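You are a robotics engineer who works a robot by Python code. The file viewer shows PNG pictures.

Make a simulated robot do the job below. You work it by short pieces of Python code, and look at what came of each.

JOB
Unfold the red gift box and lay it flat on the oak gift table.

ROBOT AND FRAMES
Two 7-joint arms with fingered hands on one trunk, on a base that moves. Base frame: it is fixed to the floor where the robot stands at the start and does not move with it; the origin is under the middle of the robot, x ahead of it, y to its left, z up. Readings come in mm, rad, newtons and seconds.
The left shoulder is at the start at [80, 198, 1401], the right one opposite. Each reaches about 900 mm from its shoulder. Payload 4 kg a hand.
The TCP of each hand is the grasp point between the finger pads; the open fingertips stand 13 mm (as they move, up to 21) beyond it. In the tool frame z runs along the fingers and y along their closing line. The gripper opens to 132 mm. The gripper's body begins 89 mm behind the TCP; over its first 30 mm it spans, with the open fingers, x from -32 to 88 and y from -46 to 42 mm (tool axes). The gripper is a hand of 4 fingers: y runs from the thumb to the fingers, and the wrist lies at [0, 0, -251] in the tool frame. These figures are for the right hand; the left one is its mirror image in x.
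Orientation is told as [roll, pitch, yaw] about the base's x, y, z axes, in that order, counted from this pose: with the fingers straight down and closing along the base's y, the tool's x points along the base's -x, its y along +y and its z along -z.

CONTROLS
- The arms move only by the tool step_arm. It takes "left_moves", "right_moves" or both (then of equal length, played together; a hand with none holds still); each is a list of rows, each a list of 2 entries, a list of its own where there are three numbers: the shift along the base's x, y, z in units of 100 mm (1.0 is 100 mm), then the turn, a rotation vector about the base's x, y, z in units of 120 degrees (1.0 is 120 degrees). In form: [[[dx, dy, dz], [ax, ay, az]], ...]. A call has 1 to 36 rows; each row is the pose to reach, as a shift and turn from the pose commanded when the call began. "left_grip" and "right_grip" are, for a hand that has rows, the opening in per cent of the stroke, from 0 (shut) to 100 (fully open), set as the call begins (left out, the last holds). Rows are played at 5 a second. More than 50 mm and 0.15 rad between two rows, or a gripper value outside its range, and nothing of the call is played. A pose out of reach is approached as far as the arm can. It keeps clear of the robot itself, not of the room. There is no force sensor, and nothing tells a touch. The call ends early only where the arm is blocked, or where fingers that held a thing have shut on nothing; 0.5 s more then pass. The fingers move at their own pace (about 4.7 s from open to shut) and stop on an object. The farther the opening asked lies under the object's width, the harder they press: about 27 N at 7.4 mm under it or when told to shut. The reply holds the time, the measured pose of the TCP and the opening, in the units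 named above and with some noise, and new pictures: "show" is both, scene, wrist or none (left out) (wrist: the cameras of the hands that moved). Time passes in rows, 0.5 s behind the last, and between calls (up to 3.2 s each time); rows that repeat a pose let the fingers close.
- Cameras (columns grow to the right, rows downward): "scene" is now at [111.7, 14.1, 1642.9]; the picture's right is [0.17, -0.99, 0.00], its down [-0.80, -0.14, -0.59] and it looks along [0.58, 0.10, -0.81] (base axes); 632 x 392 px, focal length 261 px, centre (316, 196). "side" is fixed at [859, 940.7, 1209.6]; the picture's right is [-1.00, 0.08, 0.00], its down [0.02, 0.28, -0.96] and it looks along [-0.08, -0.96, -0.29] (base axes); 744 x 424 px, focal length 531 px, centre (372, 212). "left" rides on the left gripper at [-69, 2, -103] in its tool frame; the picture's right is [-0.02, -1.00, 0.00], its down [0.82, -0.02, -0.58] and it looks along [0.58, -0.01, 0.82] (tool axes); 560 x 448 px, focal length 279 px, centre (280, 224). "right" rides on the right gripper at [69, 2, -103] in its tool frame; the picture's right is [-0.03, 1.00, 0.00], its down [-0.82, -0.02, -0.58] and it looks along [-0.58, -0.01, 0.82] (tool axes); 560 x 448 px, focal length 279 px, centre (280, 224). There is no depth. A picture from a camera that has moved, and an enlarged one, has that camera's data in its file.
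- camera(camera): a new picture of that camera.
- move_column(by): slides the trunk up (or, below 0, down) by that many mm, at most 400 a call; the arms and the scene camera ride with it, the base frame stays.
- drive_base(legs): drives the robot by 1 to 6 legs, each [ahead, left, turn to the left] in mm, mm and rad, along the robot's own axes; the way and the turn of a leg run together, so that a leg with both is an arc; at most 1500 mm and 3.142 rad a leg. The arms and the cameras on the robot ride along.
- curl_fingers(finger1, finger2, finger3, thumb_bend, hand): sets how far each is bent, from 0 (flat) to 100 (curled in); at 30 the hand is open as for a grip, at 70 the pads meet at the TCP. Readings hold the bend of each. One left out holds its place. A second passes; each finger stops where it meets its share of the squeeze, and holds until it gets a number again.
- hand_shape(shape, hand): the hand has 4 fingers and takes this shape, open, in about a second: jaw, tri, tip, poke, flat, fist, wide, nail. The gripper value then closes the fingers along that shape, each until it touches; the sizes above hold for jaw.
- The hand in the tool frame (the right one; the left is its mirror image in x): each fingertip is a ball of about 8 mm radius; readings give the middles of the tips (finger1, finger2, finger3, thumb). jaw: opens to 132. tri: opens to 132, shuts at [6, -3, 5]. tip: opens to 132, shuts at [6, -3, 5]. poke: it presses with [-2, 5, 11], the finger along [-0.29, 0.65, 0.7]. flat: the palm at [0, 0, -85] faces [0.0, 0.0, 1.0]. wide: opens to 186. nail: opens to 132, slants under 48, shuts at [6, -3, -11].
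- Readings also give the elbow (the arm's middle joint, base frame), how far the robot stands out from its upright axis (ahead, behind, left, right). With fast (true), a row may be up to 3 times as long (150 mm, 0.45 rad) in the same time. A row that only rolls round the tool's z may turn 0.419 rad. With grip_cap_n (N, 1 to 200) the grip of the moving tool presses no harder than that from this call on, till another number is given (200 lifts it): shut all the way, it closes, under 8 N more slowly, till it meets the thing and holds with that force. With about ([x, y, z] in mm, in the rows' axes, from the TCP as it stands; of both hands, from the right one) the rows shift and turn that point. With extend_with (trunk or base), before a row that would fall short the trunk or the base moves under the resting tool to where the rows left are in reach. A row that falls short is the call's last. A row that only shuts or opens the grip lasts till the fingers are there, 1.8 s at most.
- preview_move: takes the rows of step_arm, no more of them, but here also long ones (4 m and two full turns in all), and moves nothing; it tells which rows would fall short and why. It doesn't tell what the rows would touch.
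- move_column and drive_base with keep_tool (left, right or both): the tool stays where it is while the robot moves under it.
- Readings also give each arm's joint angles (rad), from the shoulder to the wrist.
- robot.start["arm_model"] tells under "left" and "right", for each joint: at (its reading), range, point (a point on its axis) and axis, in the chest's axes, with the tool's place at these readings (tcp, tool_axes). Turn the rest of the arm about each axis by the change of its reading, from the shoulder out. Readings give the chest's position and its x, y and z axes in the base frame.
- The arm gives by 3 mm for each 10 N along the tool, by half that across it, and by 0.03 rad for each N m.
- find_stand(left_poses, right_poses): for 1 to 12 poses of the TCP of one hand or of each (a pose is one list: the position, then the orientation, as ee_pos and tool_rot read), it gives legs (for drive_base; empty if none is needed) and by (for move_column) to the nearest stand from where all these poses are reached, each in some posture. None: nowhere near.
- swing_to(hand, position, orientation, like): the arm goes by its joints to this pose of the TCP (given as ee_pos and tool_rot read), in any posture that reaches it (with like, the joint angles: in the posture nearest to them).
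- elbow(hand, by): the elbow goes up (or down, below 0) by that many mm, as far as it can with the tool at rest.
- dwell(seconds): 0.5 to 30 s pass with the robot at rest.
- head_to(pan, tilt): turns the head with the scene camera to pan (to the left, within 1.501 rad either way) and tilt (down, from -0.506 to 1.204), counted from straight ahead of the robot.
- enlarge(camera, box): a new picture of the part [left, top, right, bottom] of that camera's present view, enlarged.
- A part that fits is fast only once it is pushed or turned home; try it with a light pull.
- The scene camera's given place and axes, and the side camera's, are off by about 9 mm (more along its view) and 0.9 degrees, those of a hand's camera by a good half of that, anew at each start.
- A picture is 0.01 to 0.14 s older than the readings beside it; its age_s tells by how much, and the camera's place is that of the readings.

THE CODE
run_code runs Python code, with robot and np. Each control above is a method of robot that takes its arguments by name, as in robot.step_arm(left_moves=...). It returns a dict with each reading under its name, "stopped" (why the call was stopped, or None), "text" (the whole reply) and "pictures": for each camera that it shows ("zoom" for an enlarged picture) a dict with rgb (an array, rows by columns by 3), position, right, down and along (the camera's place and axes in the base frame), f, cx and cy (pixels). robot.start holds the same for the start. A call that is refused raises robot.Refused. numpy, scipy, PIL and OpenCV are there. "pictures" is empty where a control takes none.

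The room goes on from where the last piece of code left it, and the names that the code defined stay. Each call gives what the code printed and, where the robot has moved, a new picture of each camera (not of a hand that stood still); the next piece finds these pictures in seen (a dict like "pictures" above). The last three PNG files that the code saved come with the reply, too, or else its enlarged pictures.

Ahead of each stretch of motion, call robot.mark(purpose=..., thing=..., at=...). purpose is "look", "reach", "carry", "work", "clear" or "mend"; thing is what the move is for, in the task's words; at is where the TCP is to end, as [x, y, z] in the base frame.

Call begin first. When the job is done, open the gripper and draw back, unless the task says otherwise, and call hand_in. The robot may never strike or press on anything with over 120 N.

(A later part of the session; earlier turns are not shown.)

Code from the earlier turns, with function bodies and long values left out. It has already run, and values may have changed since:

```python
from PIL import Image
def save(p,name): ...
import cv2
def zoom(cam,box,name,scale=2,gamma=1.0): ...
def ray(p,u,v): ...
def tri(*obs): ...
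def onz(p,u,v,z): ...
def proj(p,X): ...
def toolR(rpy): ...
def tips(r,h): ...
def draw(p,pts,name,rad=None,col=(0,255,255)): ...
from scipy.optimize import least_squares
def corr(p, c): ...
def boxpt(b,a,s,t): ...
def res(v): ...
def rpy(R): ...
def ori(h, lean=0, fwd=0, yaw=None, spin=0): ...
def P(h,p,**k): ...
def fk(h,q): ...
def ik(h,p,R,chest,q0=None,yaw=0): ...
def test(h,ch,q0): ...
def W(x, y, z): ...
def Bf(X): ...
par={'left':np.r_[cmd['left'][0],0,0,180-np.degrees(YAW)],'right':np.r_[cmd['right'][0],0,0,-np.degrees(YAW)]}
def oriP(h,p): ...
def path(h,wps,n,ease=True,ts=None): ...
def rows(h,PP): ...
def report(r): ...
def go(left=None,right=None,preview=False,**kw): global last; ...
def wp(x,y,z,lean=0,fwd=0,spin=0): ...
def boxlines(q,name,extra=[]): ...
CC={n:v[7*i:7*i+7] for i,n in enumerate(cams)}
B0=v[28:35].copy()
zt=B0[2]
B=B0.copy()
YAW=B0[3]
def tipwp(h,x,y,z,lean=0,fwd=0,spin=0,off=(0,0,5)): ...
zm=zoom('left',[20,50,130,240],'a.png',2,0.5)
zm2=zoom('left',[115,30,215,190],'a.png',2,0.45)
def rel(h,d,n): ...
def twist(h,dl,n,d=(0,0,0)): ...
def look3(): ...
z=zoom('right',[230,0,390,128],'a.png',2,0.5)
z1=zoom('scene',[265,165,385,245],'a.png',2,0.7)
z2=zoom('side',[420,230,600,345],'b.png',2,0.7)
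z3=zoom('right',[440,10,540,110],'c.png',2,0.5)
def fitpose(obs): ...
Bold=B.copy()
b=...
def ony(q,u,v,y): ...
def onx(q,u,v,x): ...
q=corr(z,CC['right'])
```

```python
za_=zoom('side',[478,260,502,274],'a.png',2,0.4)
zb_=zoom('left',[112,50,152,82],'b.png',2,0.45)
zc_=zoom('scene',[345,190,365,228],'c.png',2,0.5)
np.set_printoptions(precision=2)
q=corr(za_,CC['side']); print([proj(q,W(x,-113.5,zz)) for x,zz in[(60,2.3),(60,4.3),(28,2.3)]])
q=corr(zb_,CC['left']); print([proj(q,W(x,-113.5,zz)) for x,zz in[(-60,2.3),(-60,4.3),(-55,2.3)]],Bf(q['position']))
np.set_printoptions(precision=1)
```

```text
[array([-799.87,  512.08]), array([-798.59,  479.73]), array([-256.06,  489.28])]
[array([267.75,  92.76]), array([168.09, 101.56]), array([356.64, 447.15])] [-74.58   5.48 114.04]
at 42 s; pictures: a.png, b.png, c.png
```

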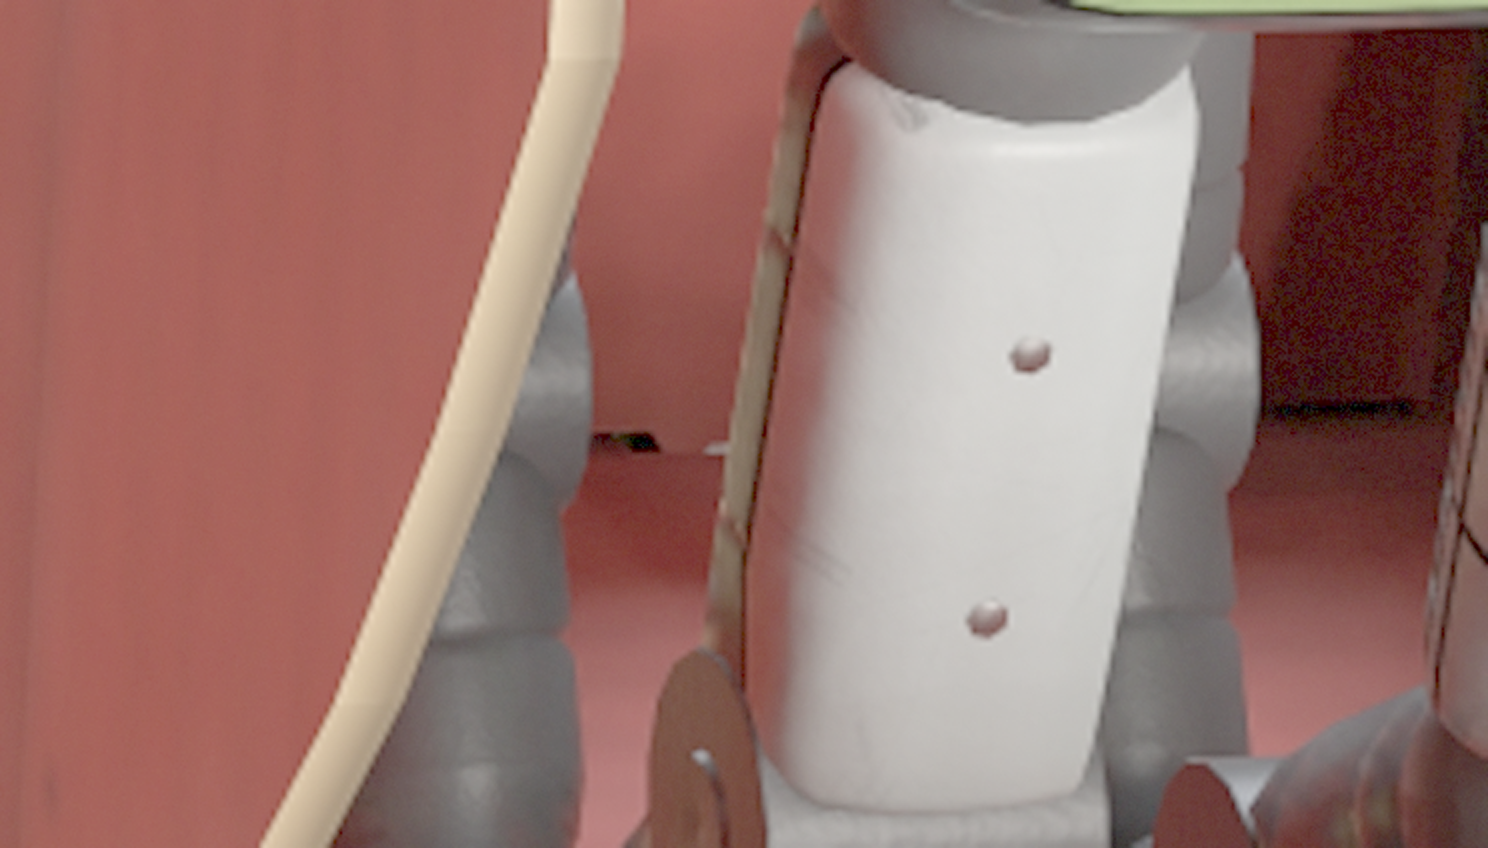

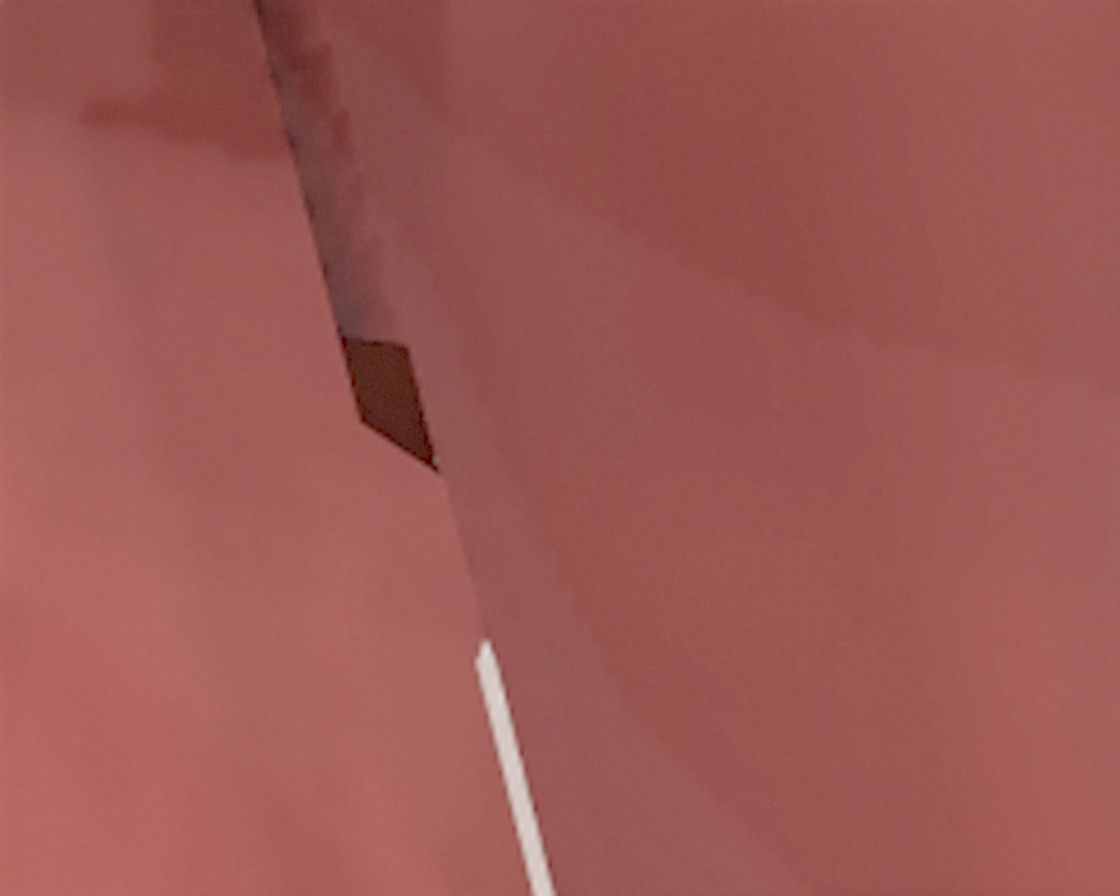

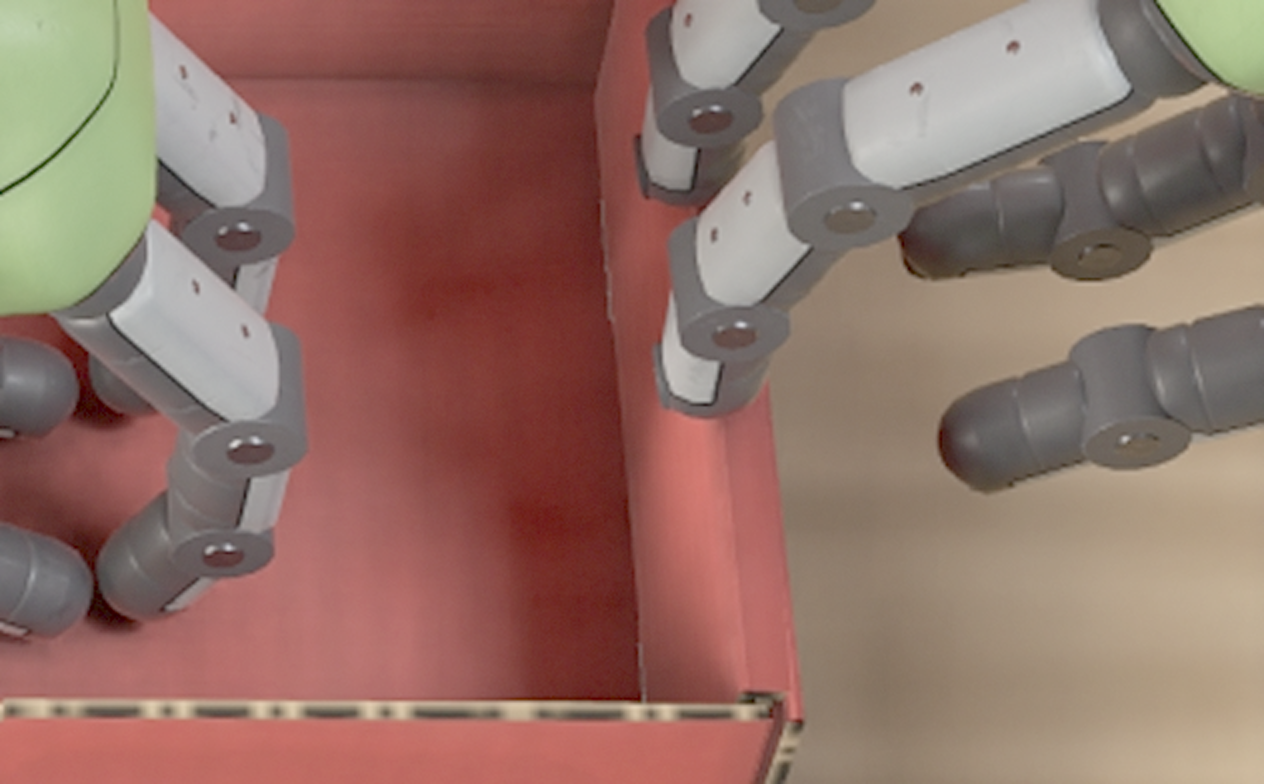

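```python
def crop(p,c,h=40,s=8):
    im=p['rgb'][c[1]-h:c[1]+h,c[0]-h:c[0]+h]; return cv2.resize(im,None,fx=s,fy=s,interpolation=cv2.INTER_CUBIC)
Image.fromarray(np.vstack([np.hstack([crop(zm,(247,110),40,6),crop(zm2,(518,285),40,6),crop(z3,(356,347),40,6)]),np.hstack([crop(zm,(353,375),40,6),crop(zm2,(594,655),40,6),crop(z3,(243,686),40,6)])])).save('a.png')
Bn=B.copy()
for p,bb,yy in((zm,Bold,-113.5),(zm2,Bold,-113.5)):
    B=bb; q=corr(p,CC['left']); print([proj(q,W(x,y,zz))-proj(q,W(-60,yy,2.3)) for x,y,zz in[(-60,yy,3.3),(-60,yy-1,2.3),(-59,yy,2.3)]])
B=Bn
q=corr(z3,CC['right']); print([proj(q,W(x,y,zz))-proj(q,W(-60,113.5,2.3)) for x,y,zz in[(-60,113.5,3.3),(-60,114.5,2.3),(-59,113.5,2.3)]])
```

```text
[array([-9.1,  0.6]), array([-6.5, -0.4]), array([ 4.1, 10.6])]
[array([-8.8,  1.3]), array([-10.2,  -0.8]), array([ 3. , 14.2])]
[array([9.6, 0.5]), array([ 5. , -0.3]), array([-3.6, 11.3])]
at 42 s; pictures: a.png
```

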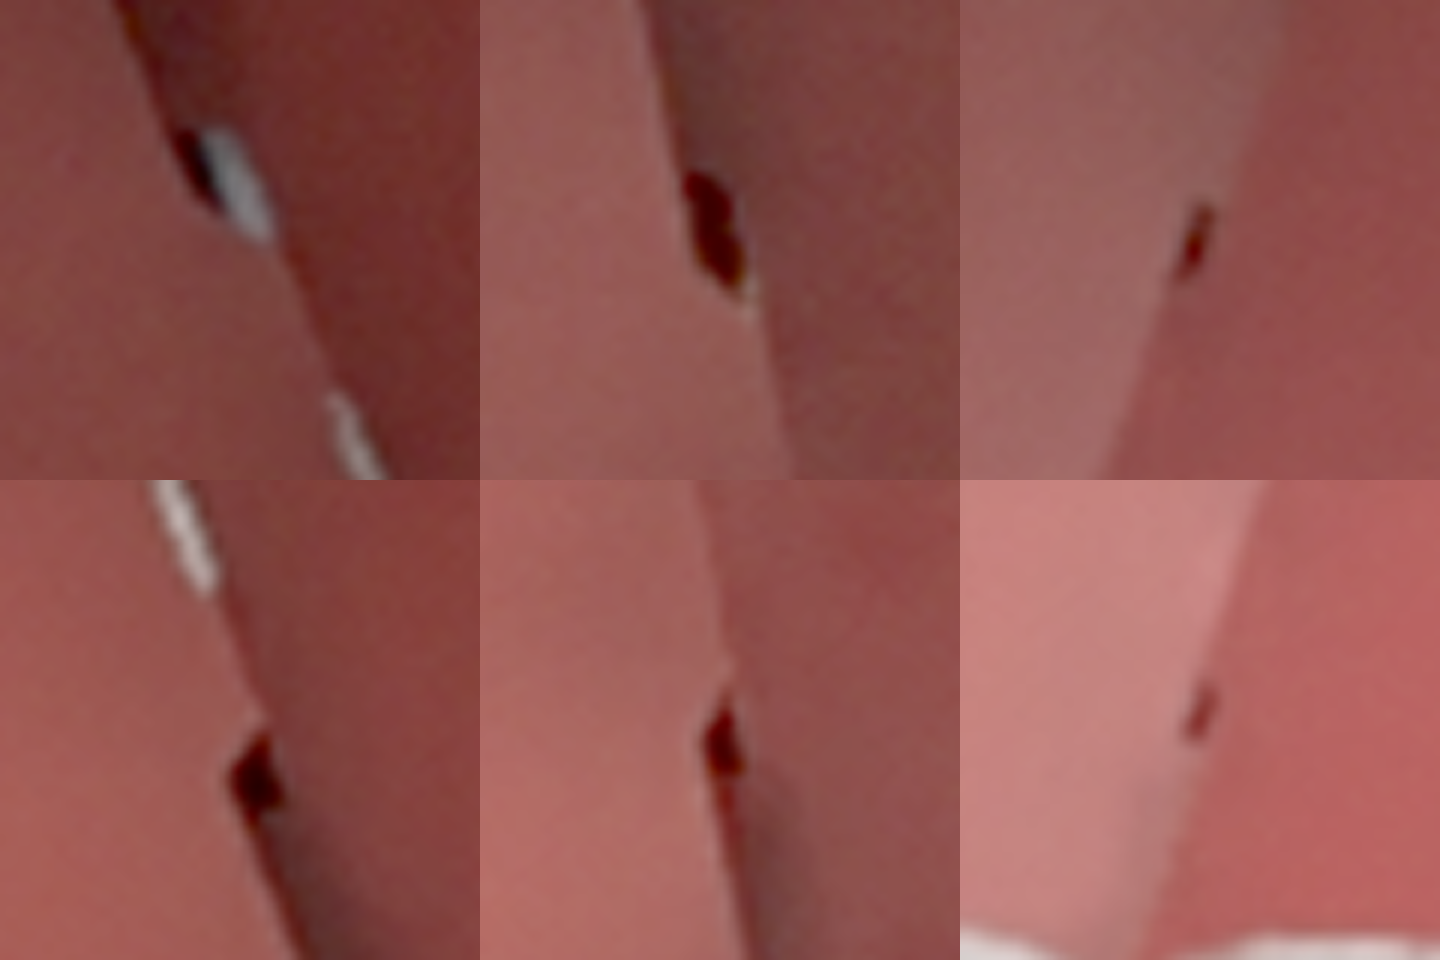

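```python
def setyaw():
    global YAW
    for h in('left','right'): par[h][5]+=np.degrees(YAW-B[3])
    YAW=B[3]
setyaw()
lb=Bf(par['left'][:3]); rb=Bf(par['right'][:3]); print(lb,rb)
pl=path('left',[wp(lb[0]+3,lb[1]-2,24,20),wp(-6,22,25,25),wp(-6,26,19,26),wp(-6,26,14,26)],17,ts=[.2,.5,.75,1])
tgt=tipwp('right',-3,-120,70,-30)
pr=path('right',[wp(rb[0],rb[1]+5,94,28),wp(-3,-118,95,0),wp(-3,-109,90,-28),tgt],17,ts=[.2,.5,.8,1])
go(pl,pr,preview=True)
robot.mark(purpose='mend',thing='red gift box, right side wall',at=tgt[:3].round().tolist())
r=go(pl,pr,right_grip=18)
def tabzoom(h,side,name,x=-50,w=26):
    p=corr(robot.camera(camera=h)['pictures'][h],CC[h]); u=proj(p,W(x,side*113.5,2.3))
    z=zoom(h,[max(0,int(u[0]-w*1.25)),max(0,int(u[1]-w)),int(u[0]+w*1.25),int(u[1]+w)],name,2,0.45); q=corr(z,CC[h])
    print('px per mm up/out',proj(q,W(x,side*113.5,3.3))-proj(q,W(x,side*113.5,2.3)),proj(q,W(x,side*114.5,2.3))-proj(q,W(x,side*113.5,2.3))); return z
t0=tabzoom('left',-1,'a.png')
z=zoom('right',[140,0,440,300],'b.png',2,0.7); boxlines(corr(z,CC['right']),'b.png')
```

```text
[ -9.1 -19.9   0. ] [  -3.9 -139.2   72.8]
every row is in reach
left fingertips at the last pose, as now bent (base frame): [[562.0, 160.0, 837.0], [598.0, 161.0, 837.0], [597.0, 177.0, 829.0], [561.0, 176.0, 830.0]]
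right fingertips at the last pose, as now bent (base frame): [[568.0, 40.0, 878.0], [604.0, 40.0, 879.0], [605.0, 2.0, 907.0], [569.0, -1.0, 908.0]]
stopped: None t 45.7
left box [-7.4 26.8 17.3] err [-1.4  0.7  3.3] roterr(deg) [ 0.3  0.2 -0.1] open 3.1 bend [69.0, 69.0, 70.0, 69.0]
   tips [[-25.1, 16.4, 16.4], [10.7, 16.5, 16.8], [10.3, 32.4, 8.7], [-25.6, 32.6, 10.5]]
right box [  -4.2 -118.6   75.4] err [-1.2 -1.2  1.1] roterr(deg) [-0.2  0.1 -0. ] open 23.4 bend [63.0, 63.0, 63.0, 63.0]
   tips [[-22.0, -104.4, 61.1], [14.3, -104.8, 60.0], [13.9, -138.7, 80.7], [-22.5, -138.3, 80.9]]
px per mm up/out [-29.9   3.5] [-19.6  -2.5]
at 46 s; pictures: scene, right, left, side, a.png, b.png
```

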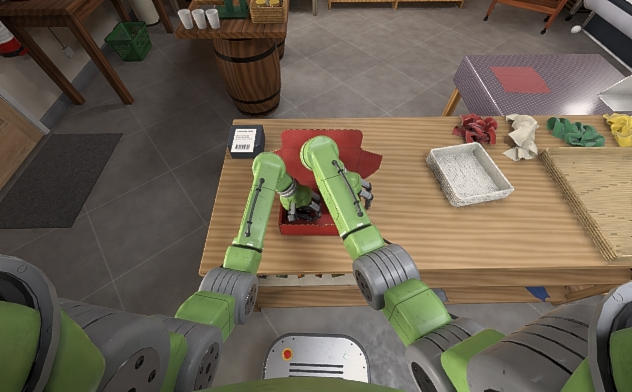

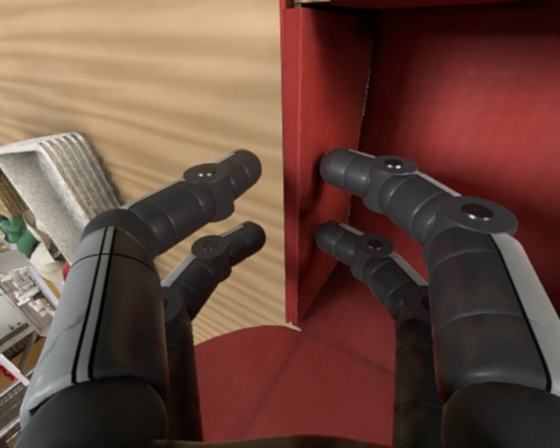

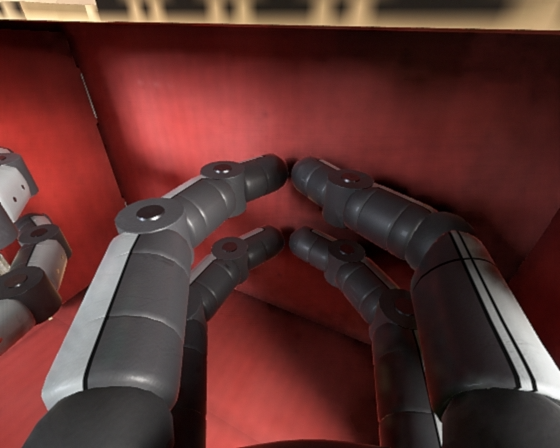

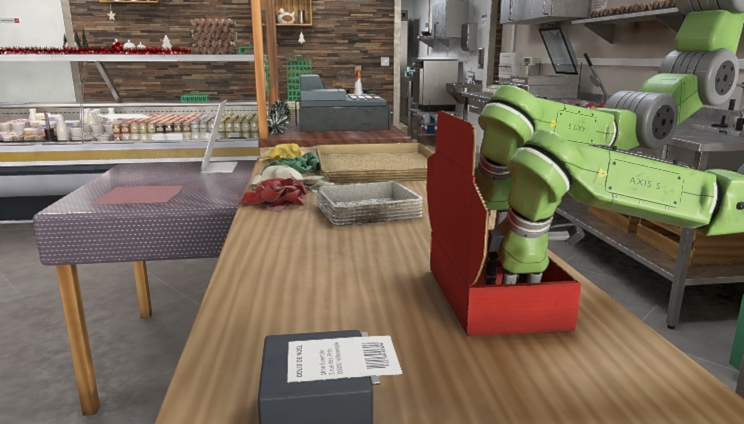

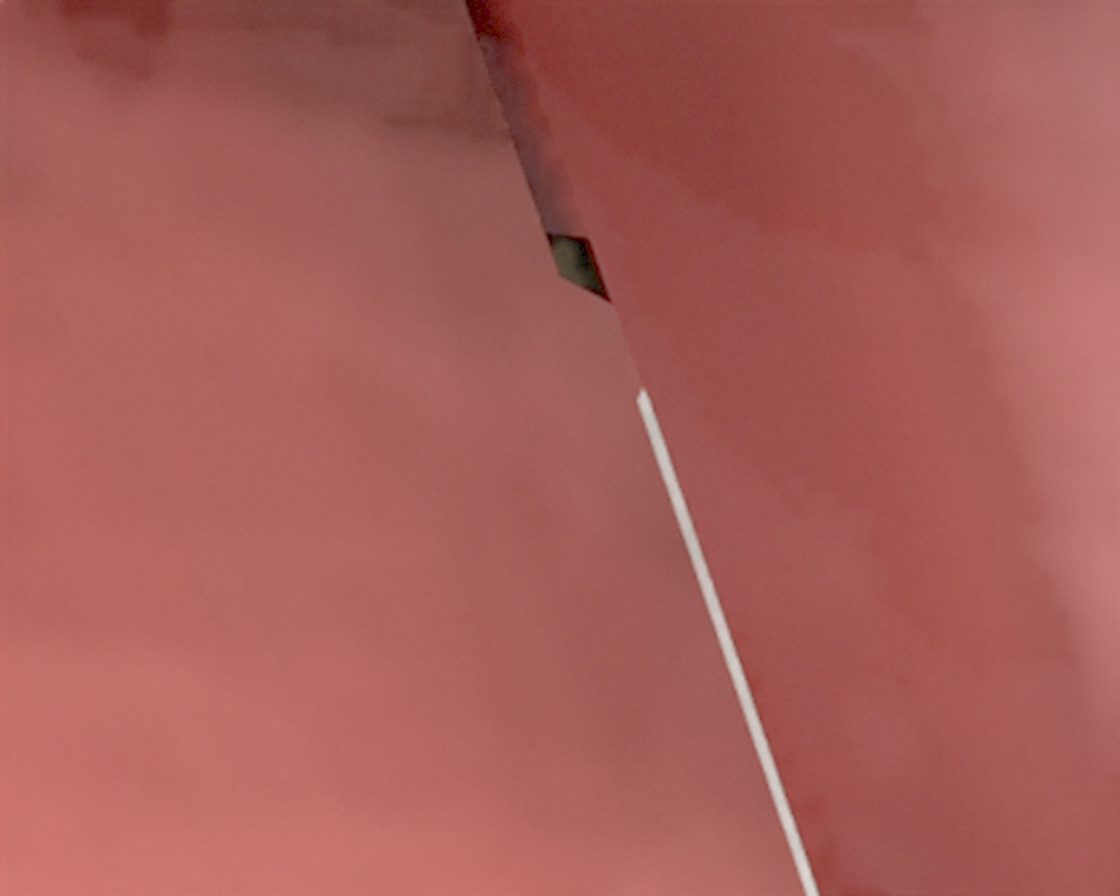

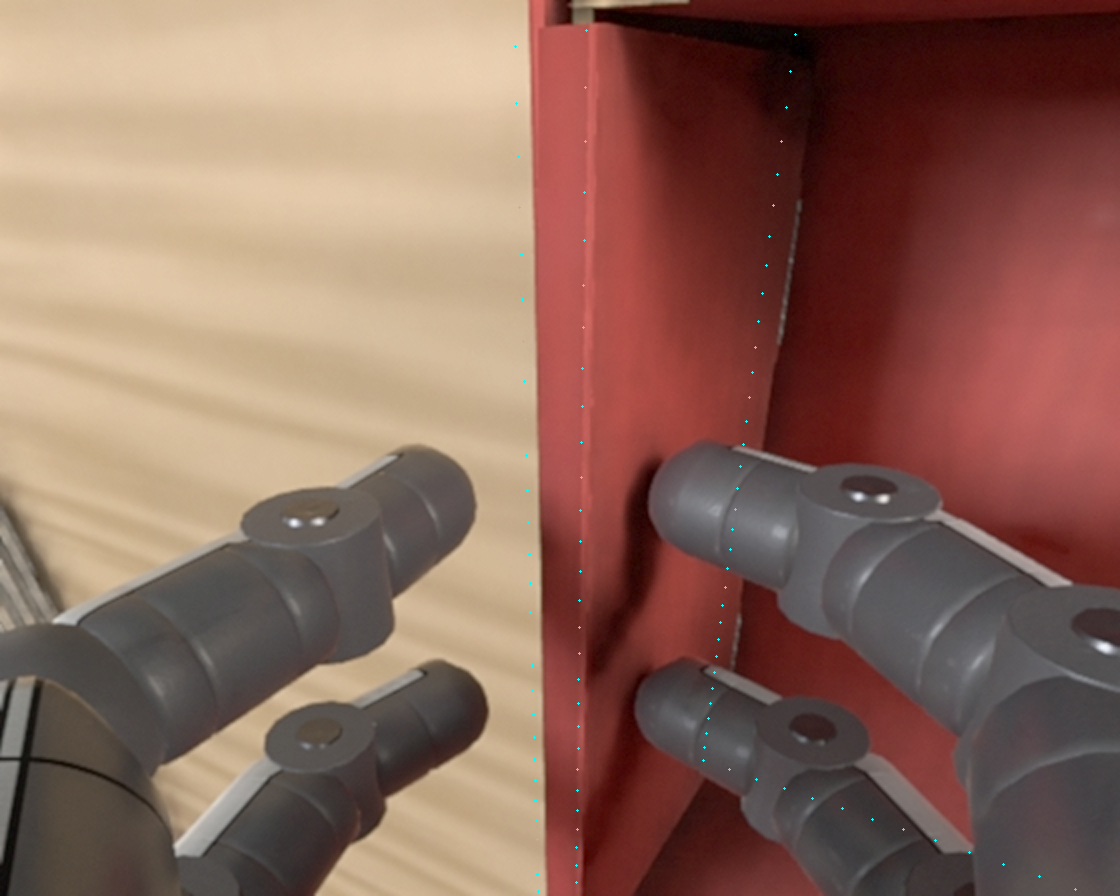

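```python
robot.mark(purpose='work',thing='red gift box, right inner wall',at=par['right'][:3].round().tolist())
r=go(None,rel('right',[0,1.8,-0.8],1),right_grip=0); print(r['right_fingertips'])
t1=tabzoom('left',-1,'a.png')
z=zoom('right',[140,0,440,300],'b.png',2,0.7)
```

```text
stopped: None t 46.4
left box [-7.3 26.6 17.6] err [-1.3  0.5  3.6] roterr(deg) [ 0.3  0.2 -0.1] open 2.8 bend [69.0, 69.0, 70.0, 69.0]
   tips [[-25.0, 16.2, 16.7], [10.8, 16.3, 17.1], [10.4, 32.2, 9.0], [-25.3, 31.8, 10.2]]
right box [  -3.9 -116.1   74.3] err [-0.9 -0.5  0.8] roterr(deg) [-0.2  0.1 -0. ] open 8.1 bend [67.0, 67.0, 66.0, 68.0]
   tips [[-21.5, -107.6, 62.6], [14.4, -108.2, 62.6], [14.2, -131.0, 75.6], [-22.1, -130.3, 76.2]]
[[17.6, 13.3, 5.8], [-18.3, 12.8, 6.1], [-18.1, -13.5, 6.3], [18.2, -13.2, 5.5]]
px per mm up/out [-29.8   3.4] [-19.6  -2.5]
at 46 s; pictures: scene, right, side, a.png, b.png
```

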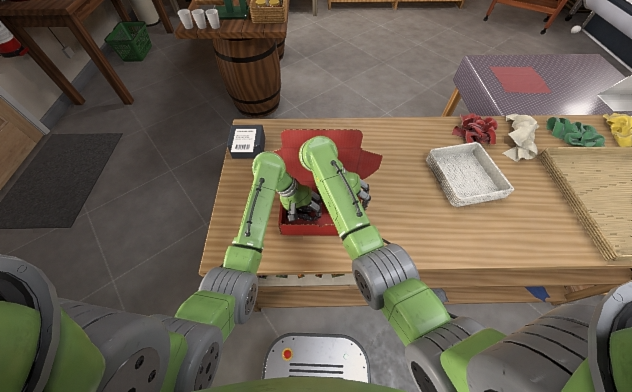

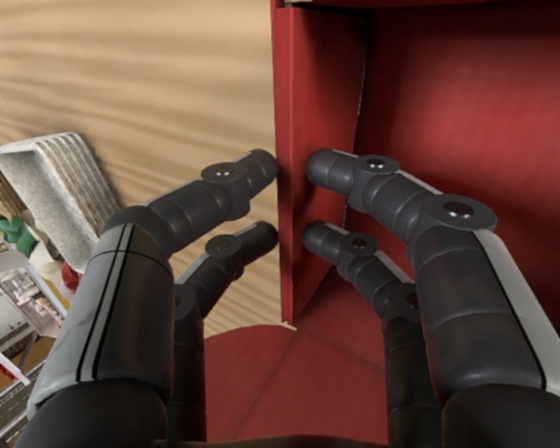

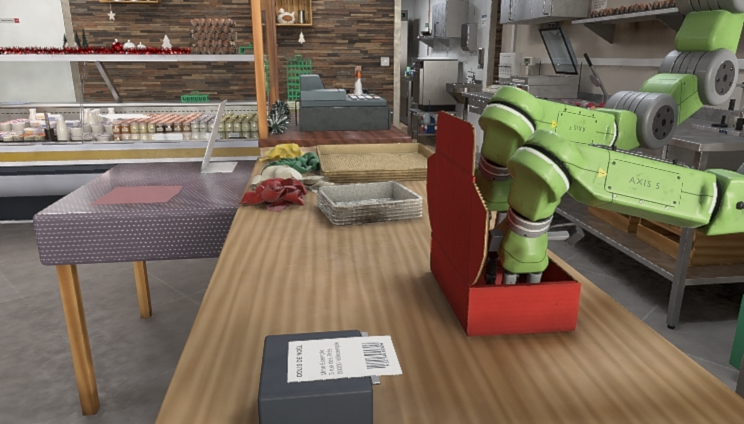

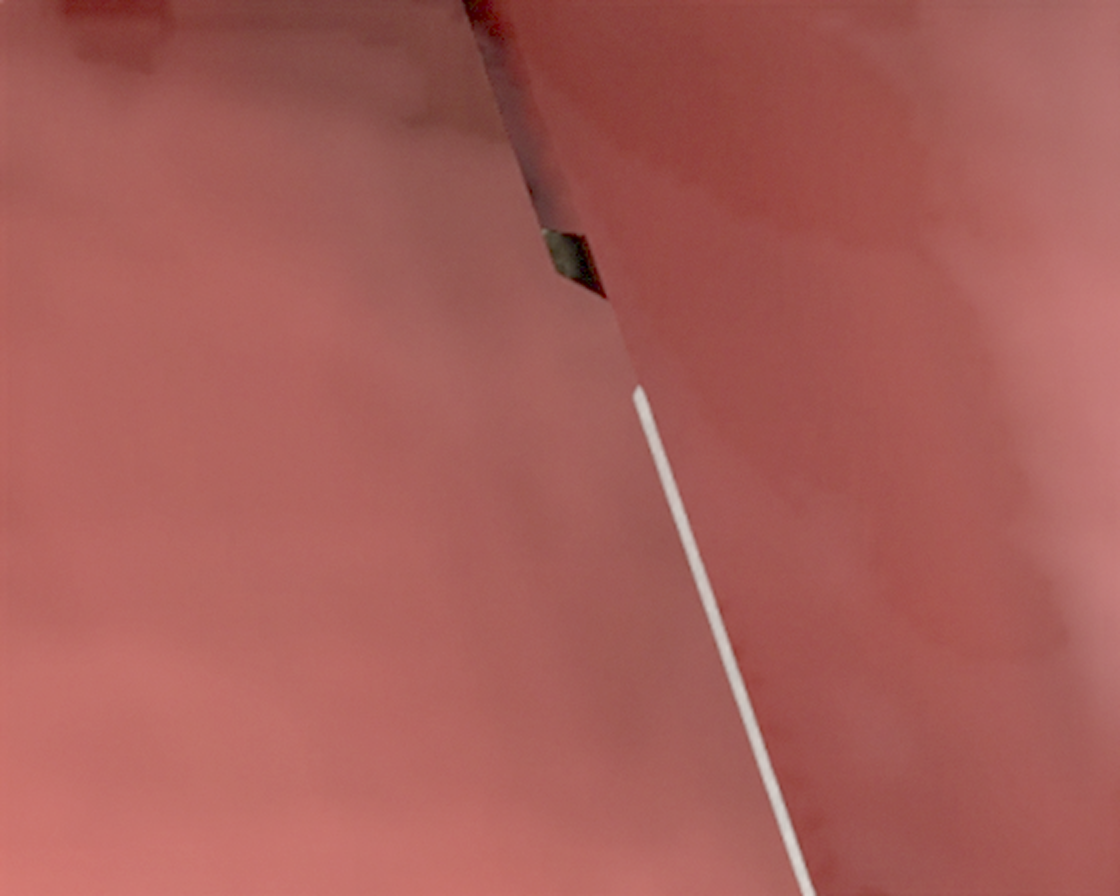

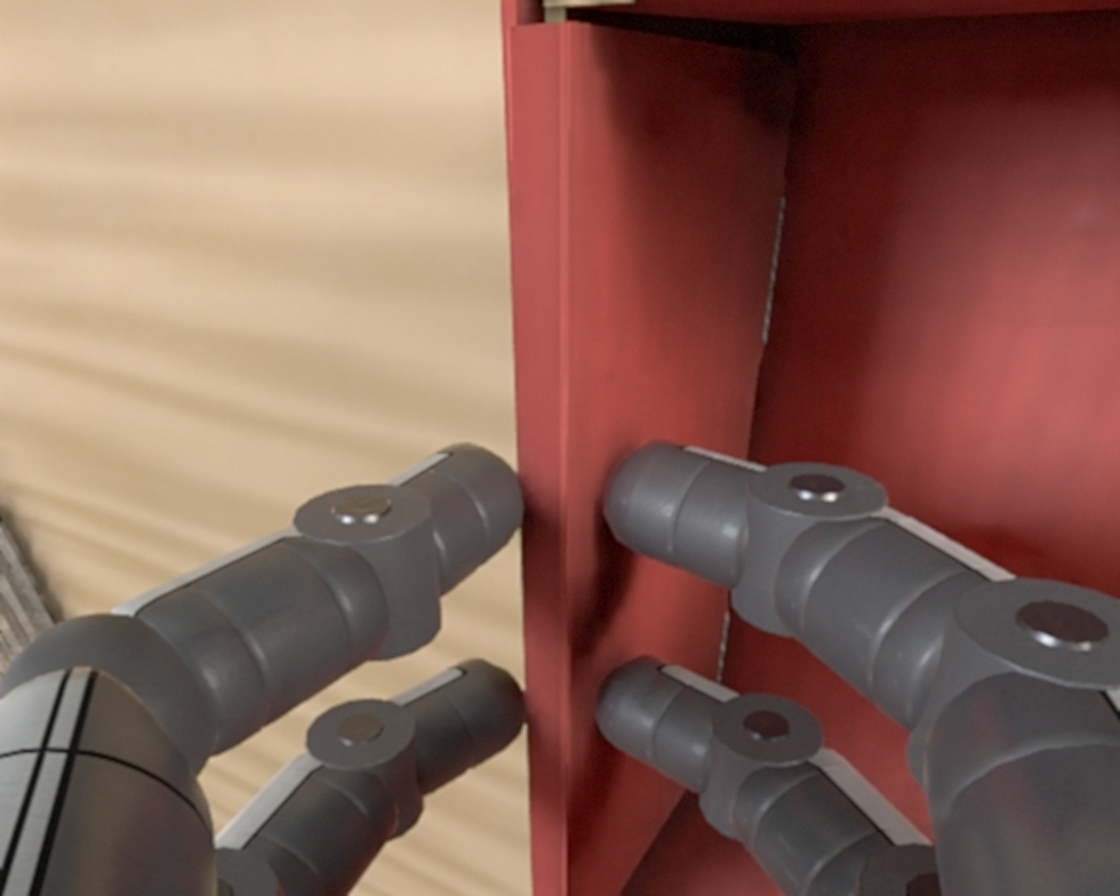

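```python
r=robot.dwell(seconds=0.5); last=r; report(r); print(r['right_fingertips'])
t2=tabzoom('left',-1,'a.png')
z=zoom('right',[140,0,440,300],'b.png',2,0.7)
t2r=tabzoom('right',-1,'c.png')
```

```text
stopped: None t 46.9
left box [-7.1 26.5 17.7] err [-1.1  0.4  3.7] roterr(deg) [ 0.3  0.2 -0.1] open 3.3 bend [69.0, 69.0, 69.0, 69.0]
   tips [[-24.8, 16.0, 16.8], [11.0, 16.2, 17.2], [10.6, 32.0, 9.1], [-25.1, 31.7, 10.3]]
right box [  -4.1 -115.6   74.2] err [-1.1  0.   0.7] roterr(deg) [ 0.   0.1 -0.1] open 8.1 bend [68.0, 68.0, 69.0, 67.0]
   tips [[-22.2, -107.9, 64.5], [14.4, -109.0, 64.3], [13.8, -127.7, 75.1], [-21.4, -126.4, 76.8]]
[[18.1, 11.5, 4.6], [-18.5, 10.7, 5.2], [-17.9, -10.9, 5.2], [17.3, -10.6, 3.2]]
px per mm up/out [-29.6   3.6] [-19.6  -2.6]
px per mm up/out [-9.9  4.2] [-30.8  -1.3]
at 47 s; pictures: scene, right, side, a.png, b.png, c.png
```

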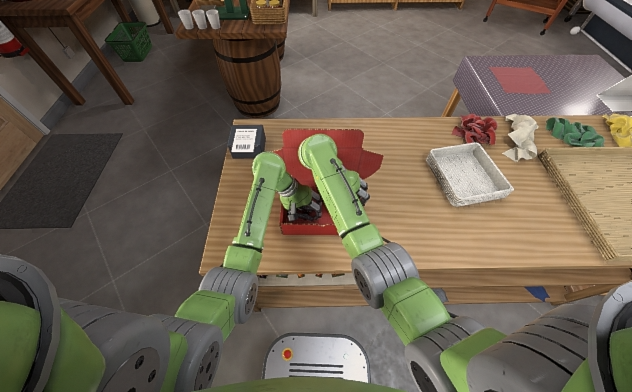

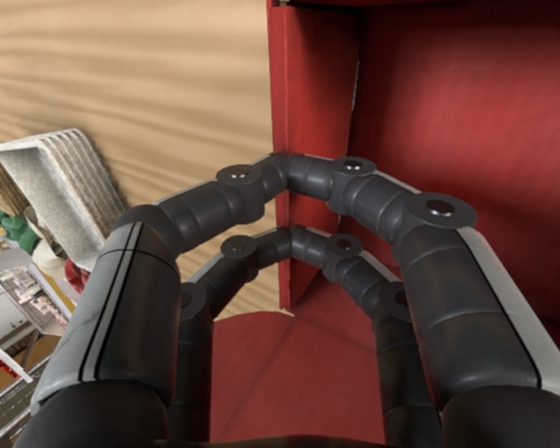

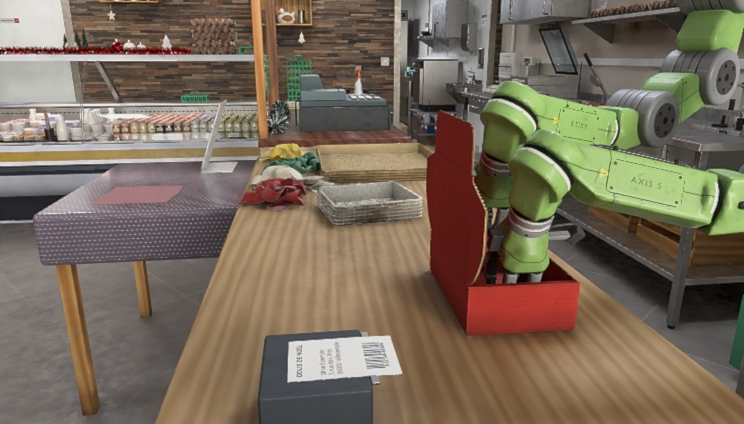

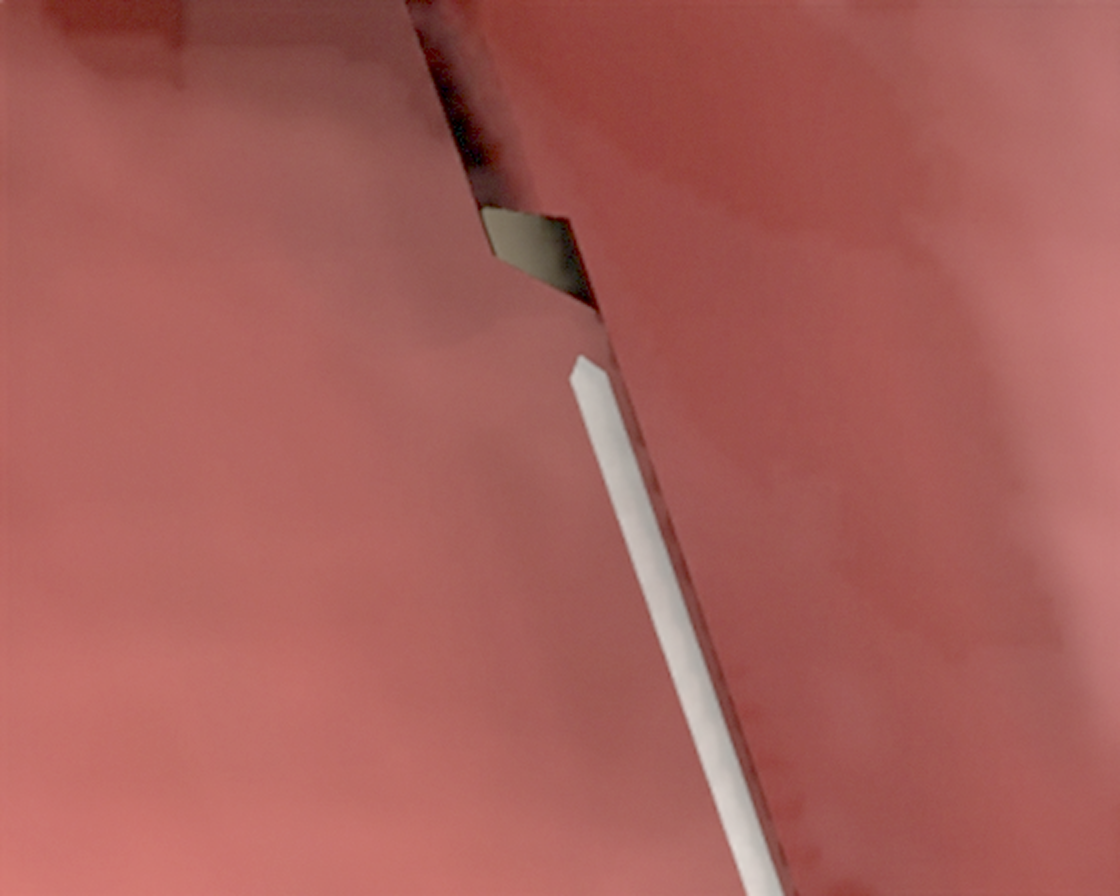

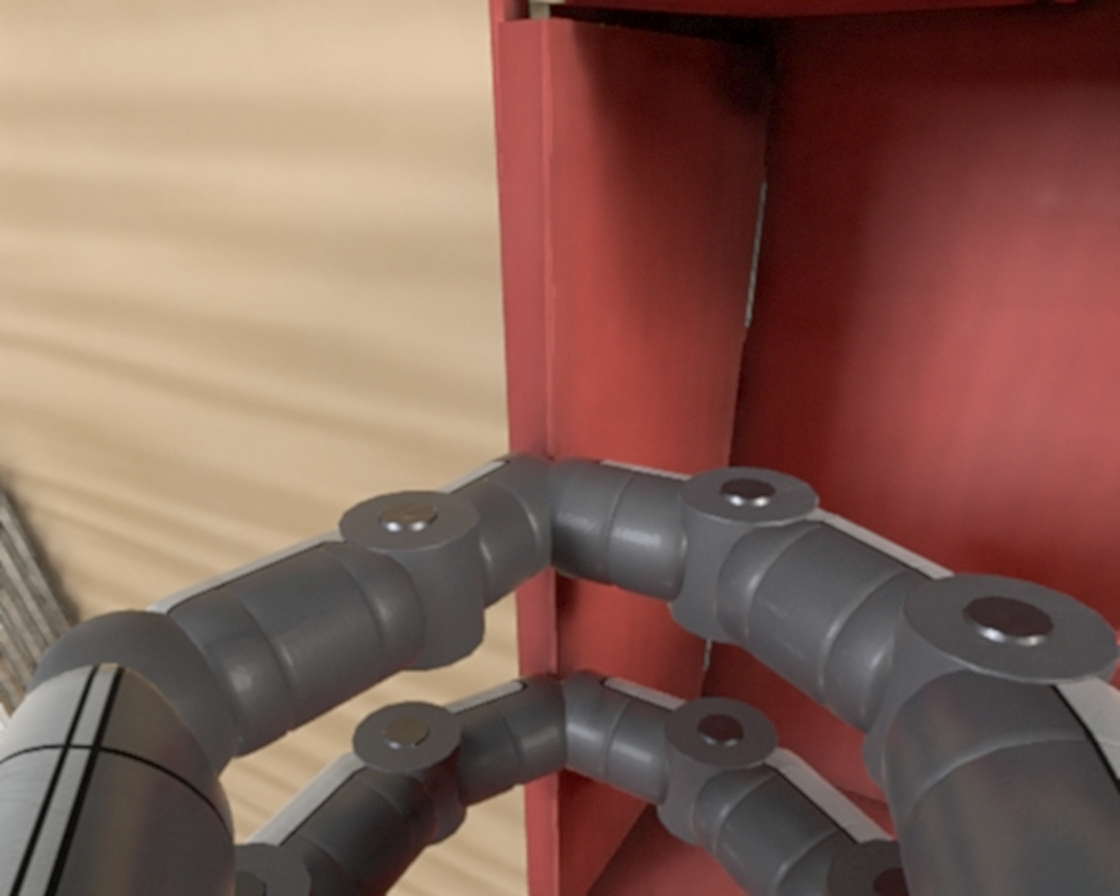

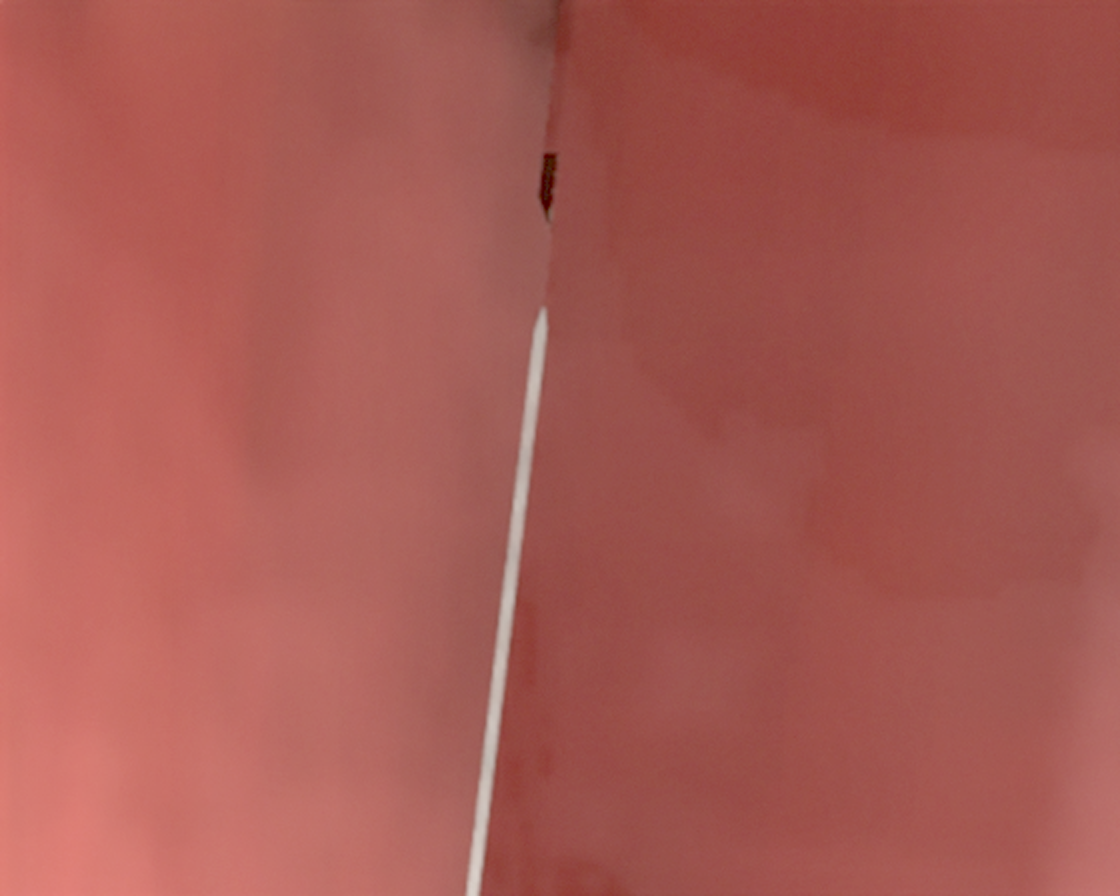

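```python
r=robot.camera(camera='right'); print(r['text'])
z=zoom('right',[250,0,320,56],'a.png',2,0.5)
z=zoom('left',[0,120,120,330],'b.png',2,0.6)
z=zoom('side',[455,225,535,290],'c.png',2,0.5)
```

```text
taken
at 47 s; pictures: a.png, b.png, c.png
```

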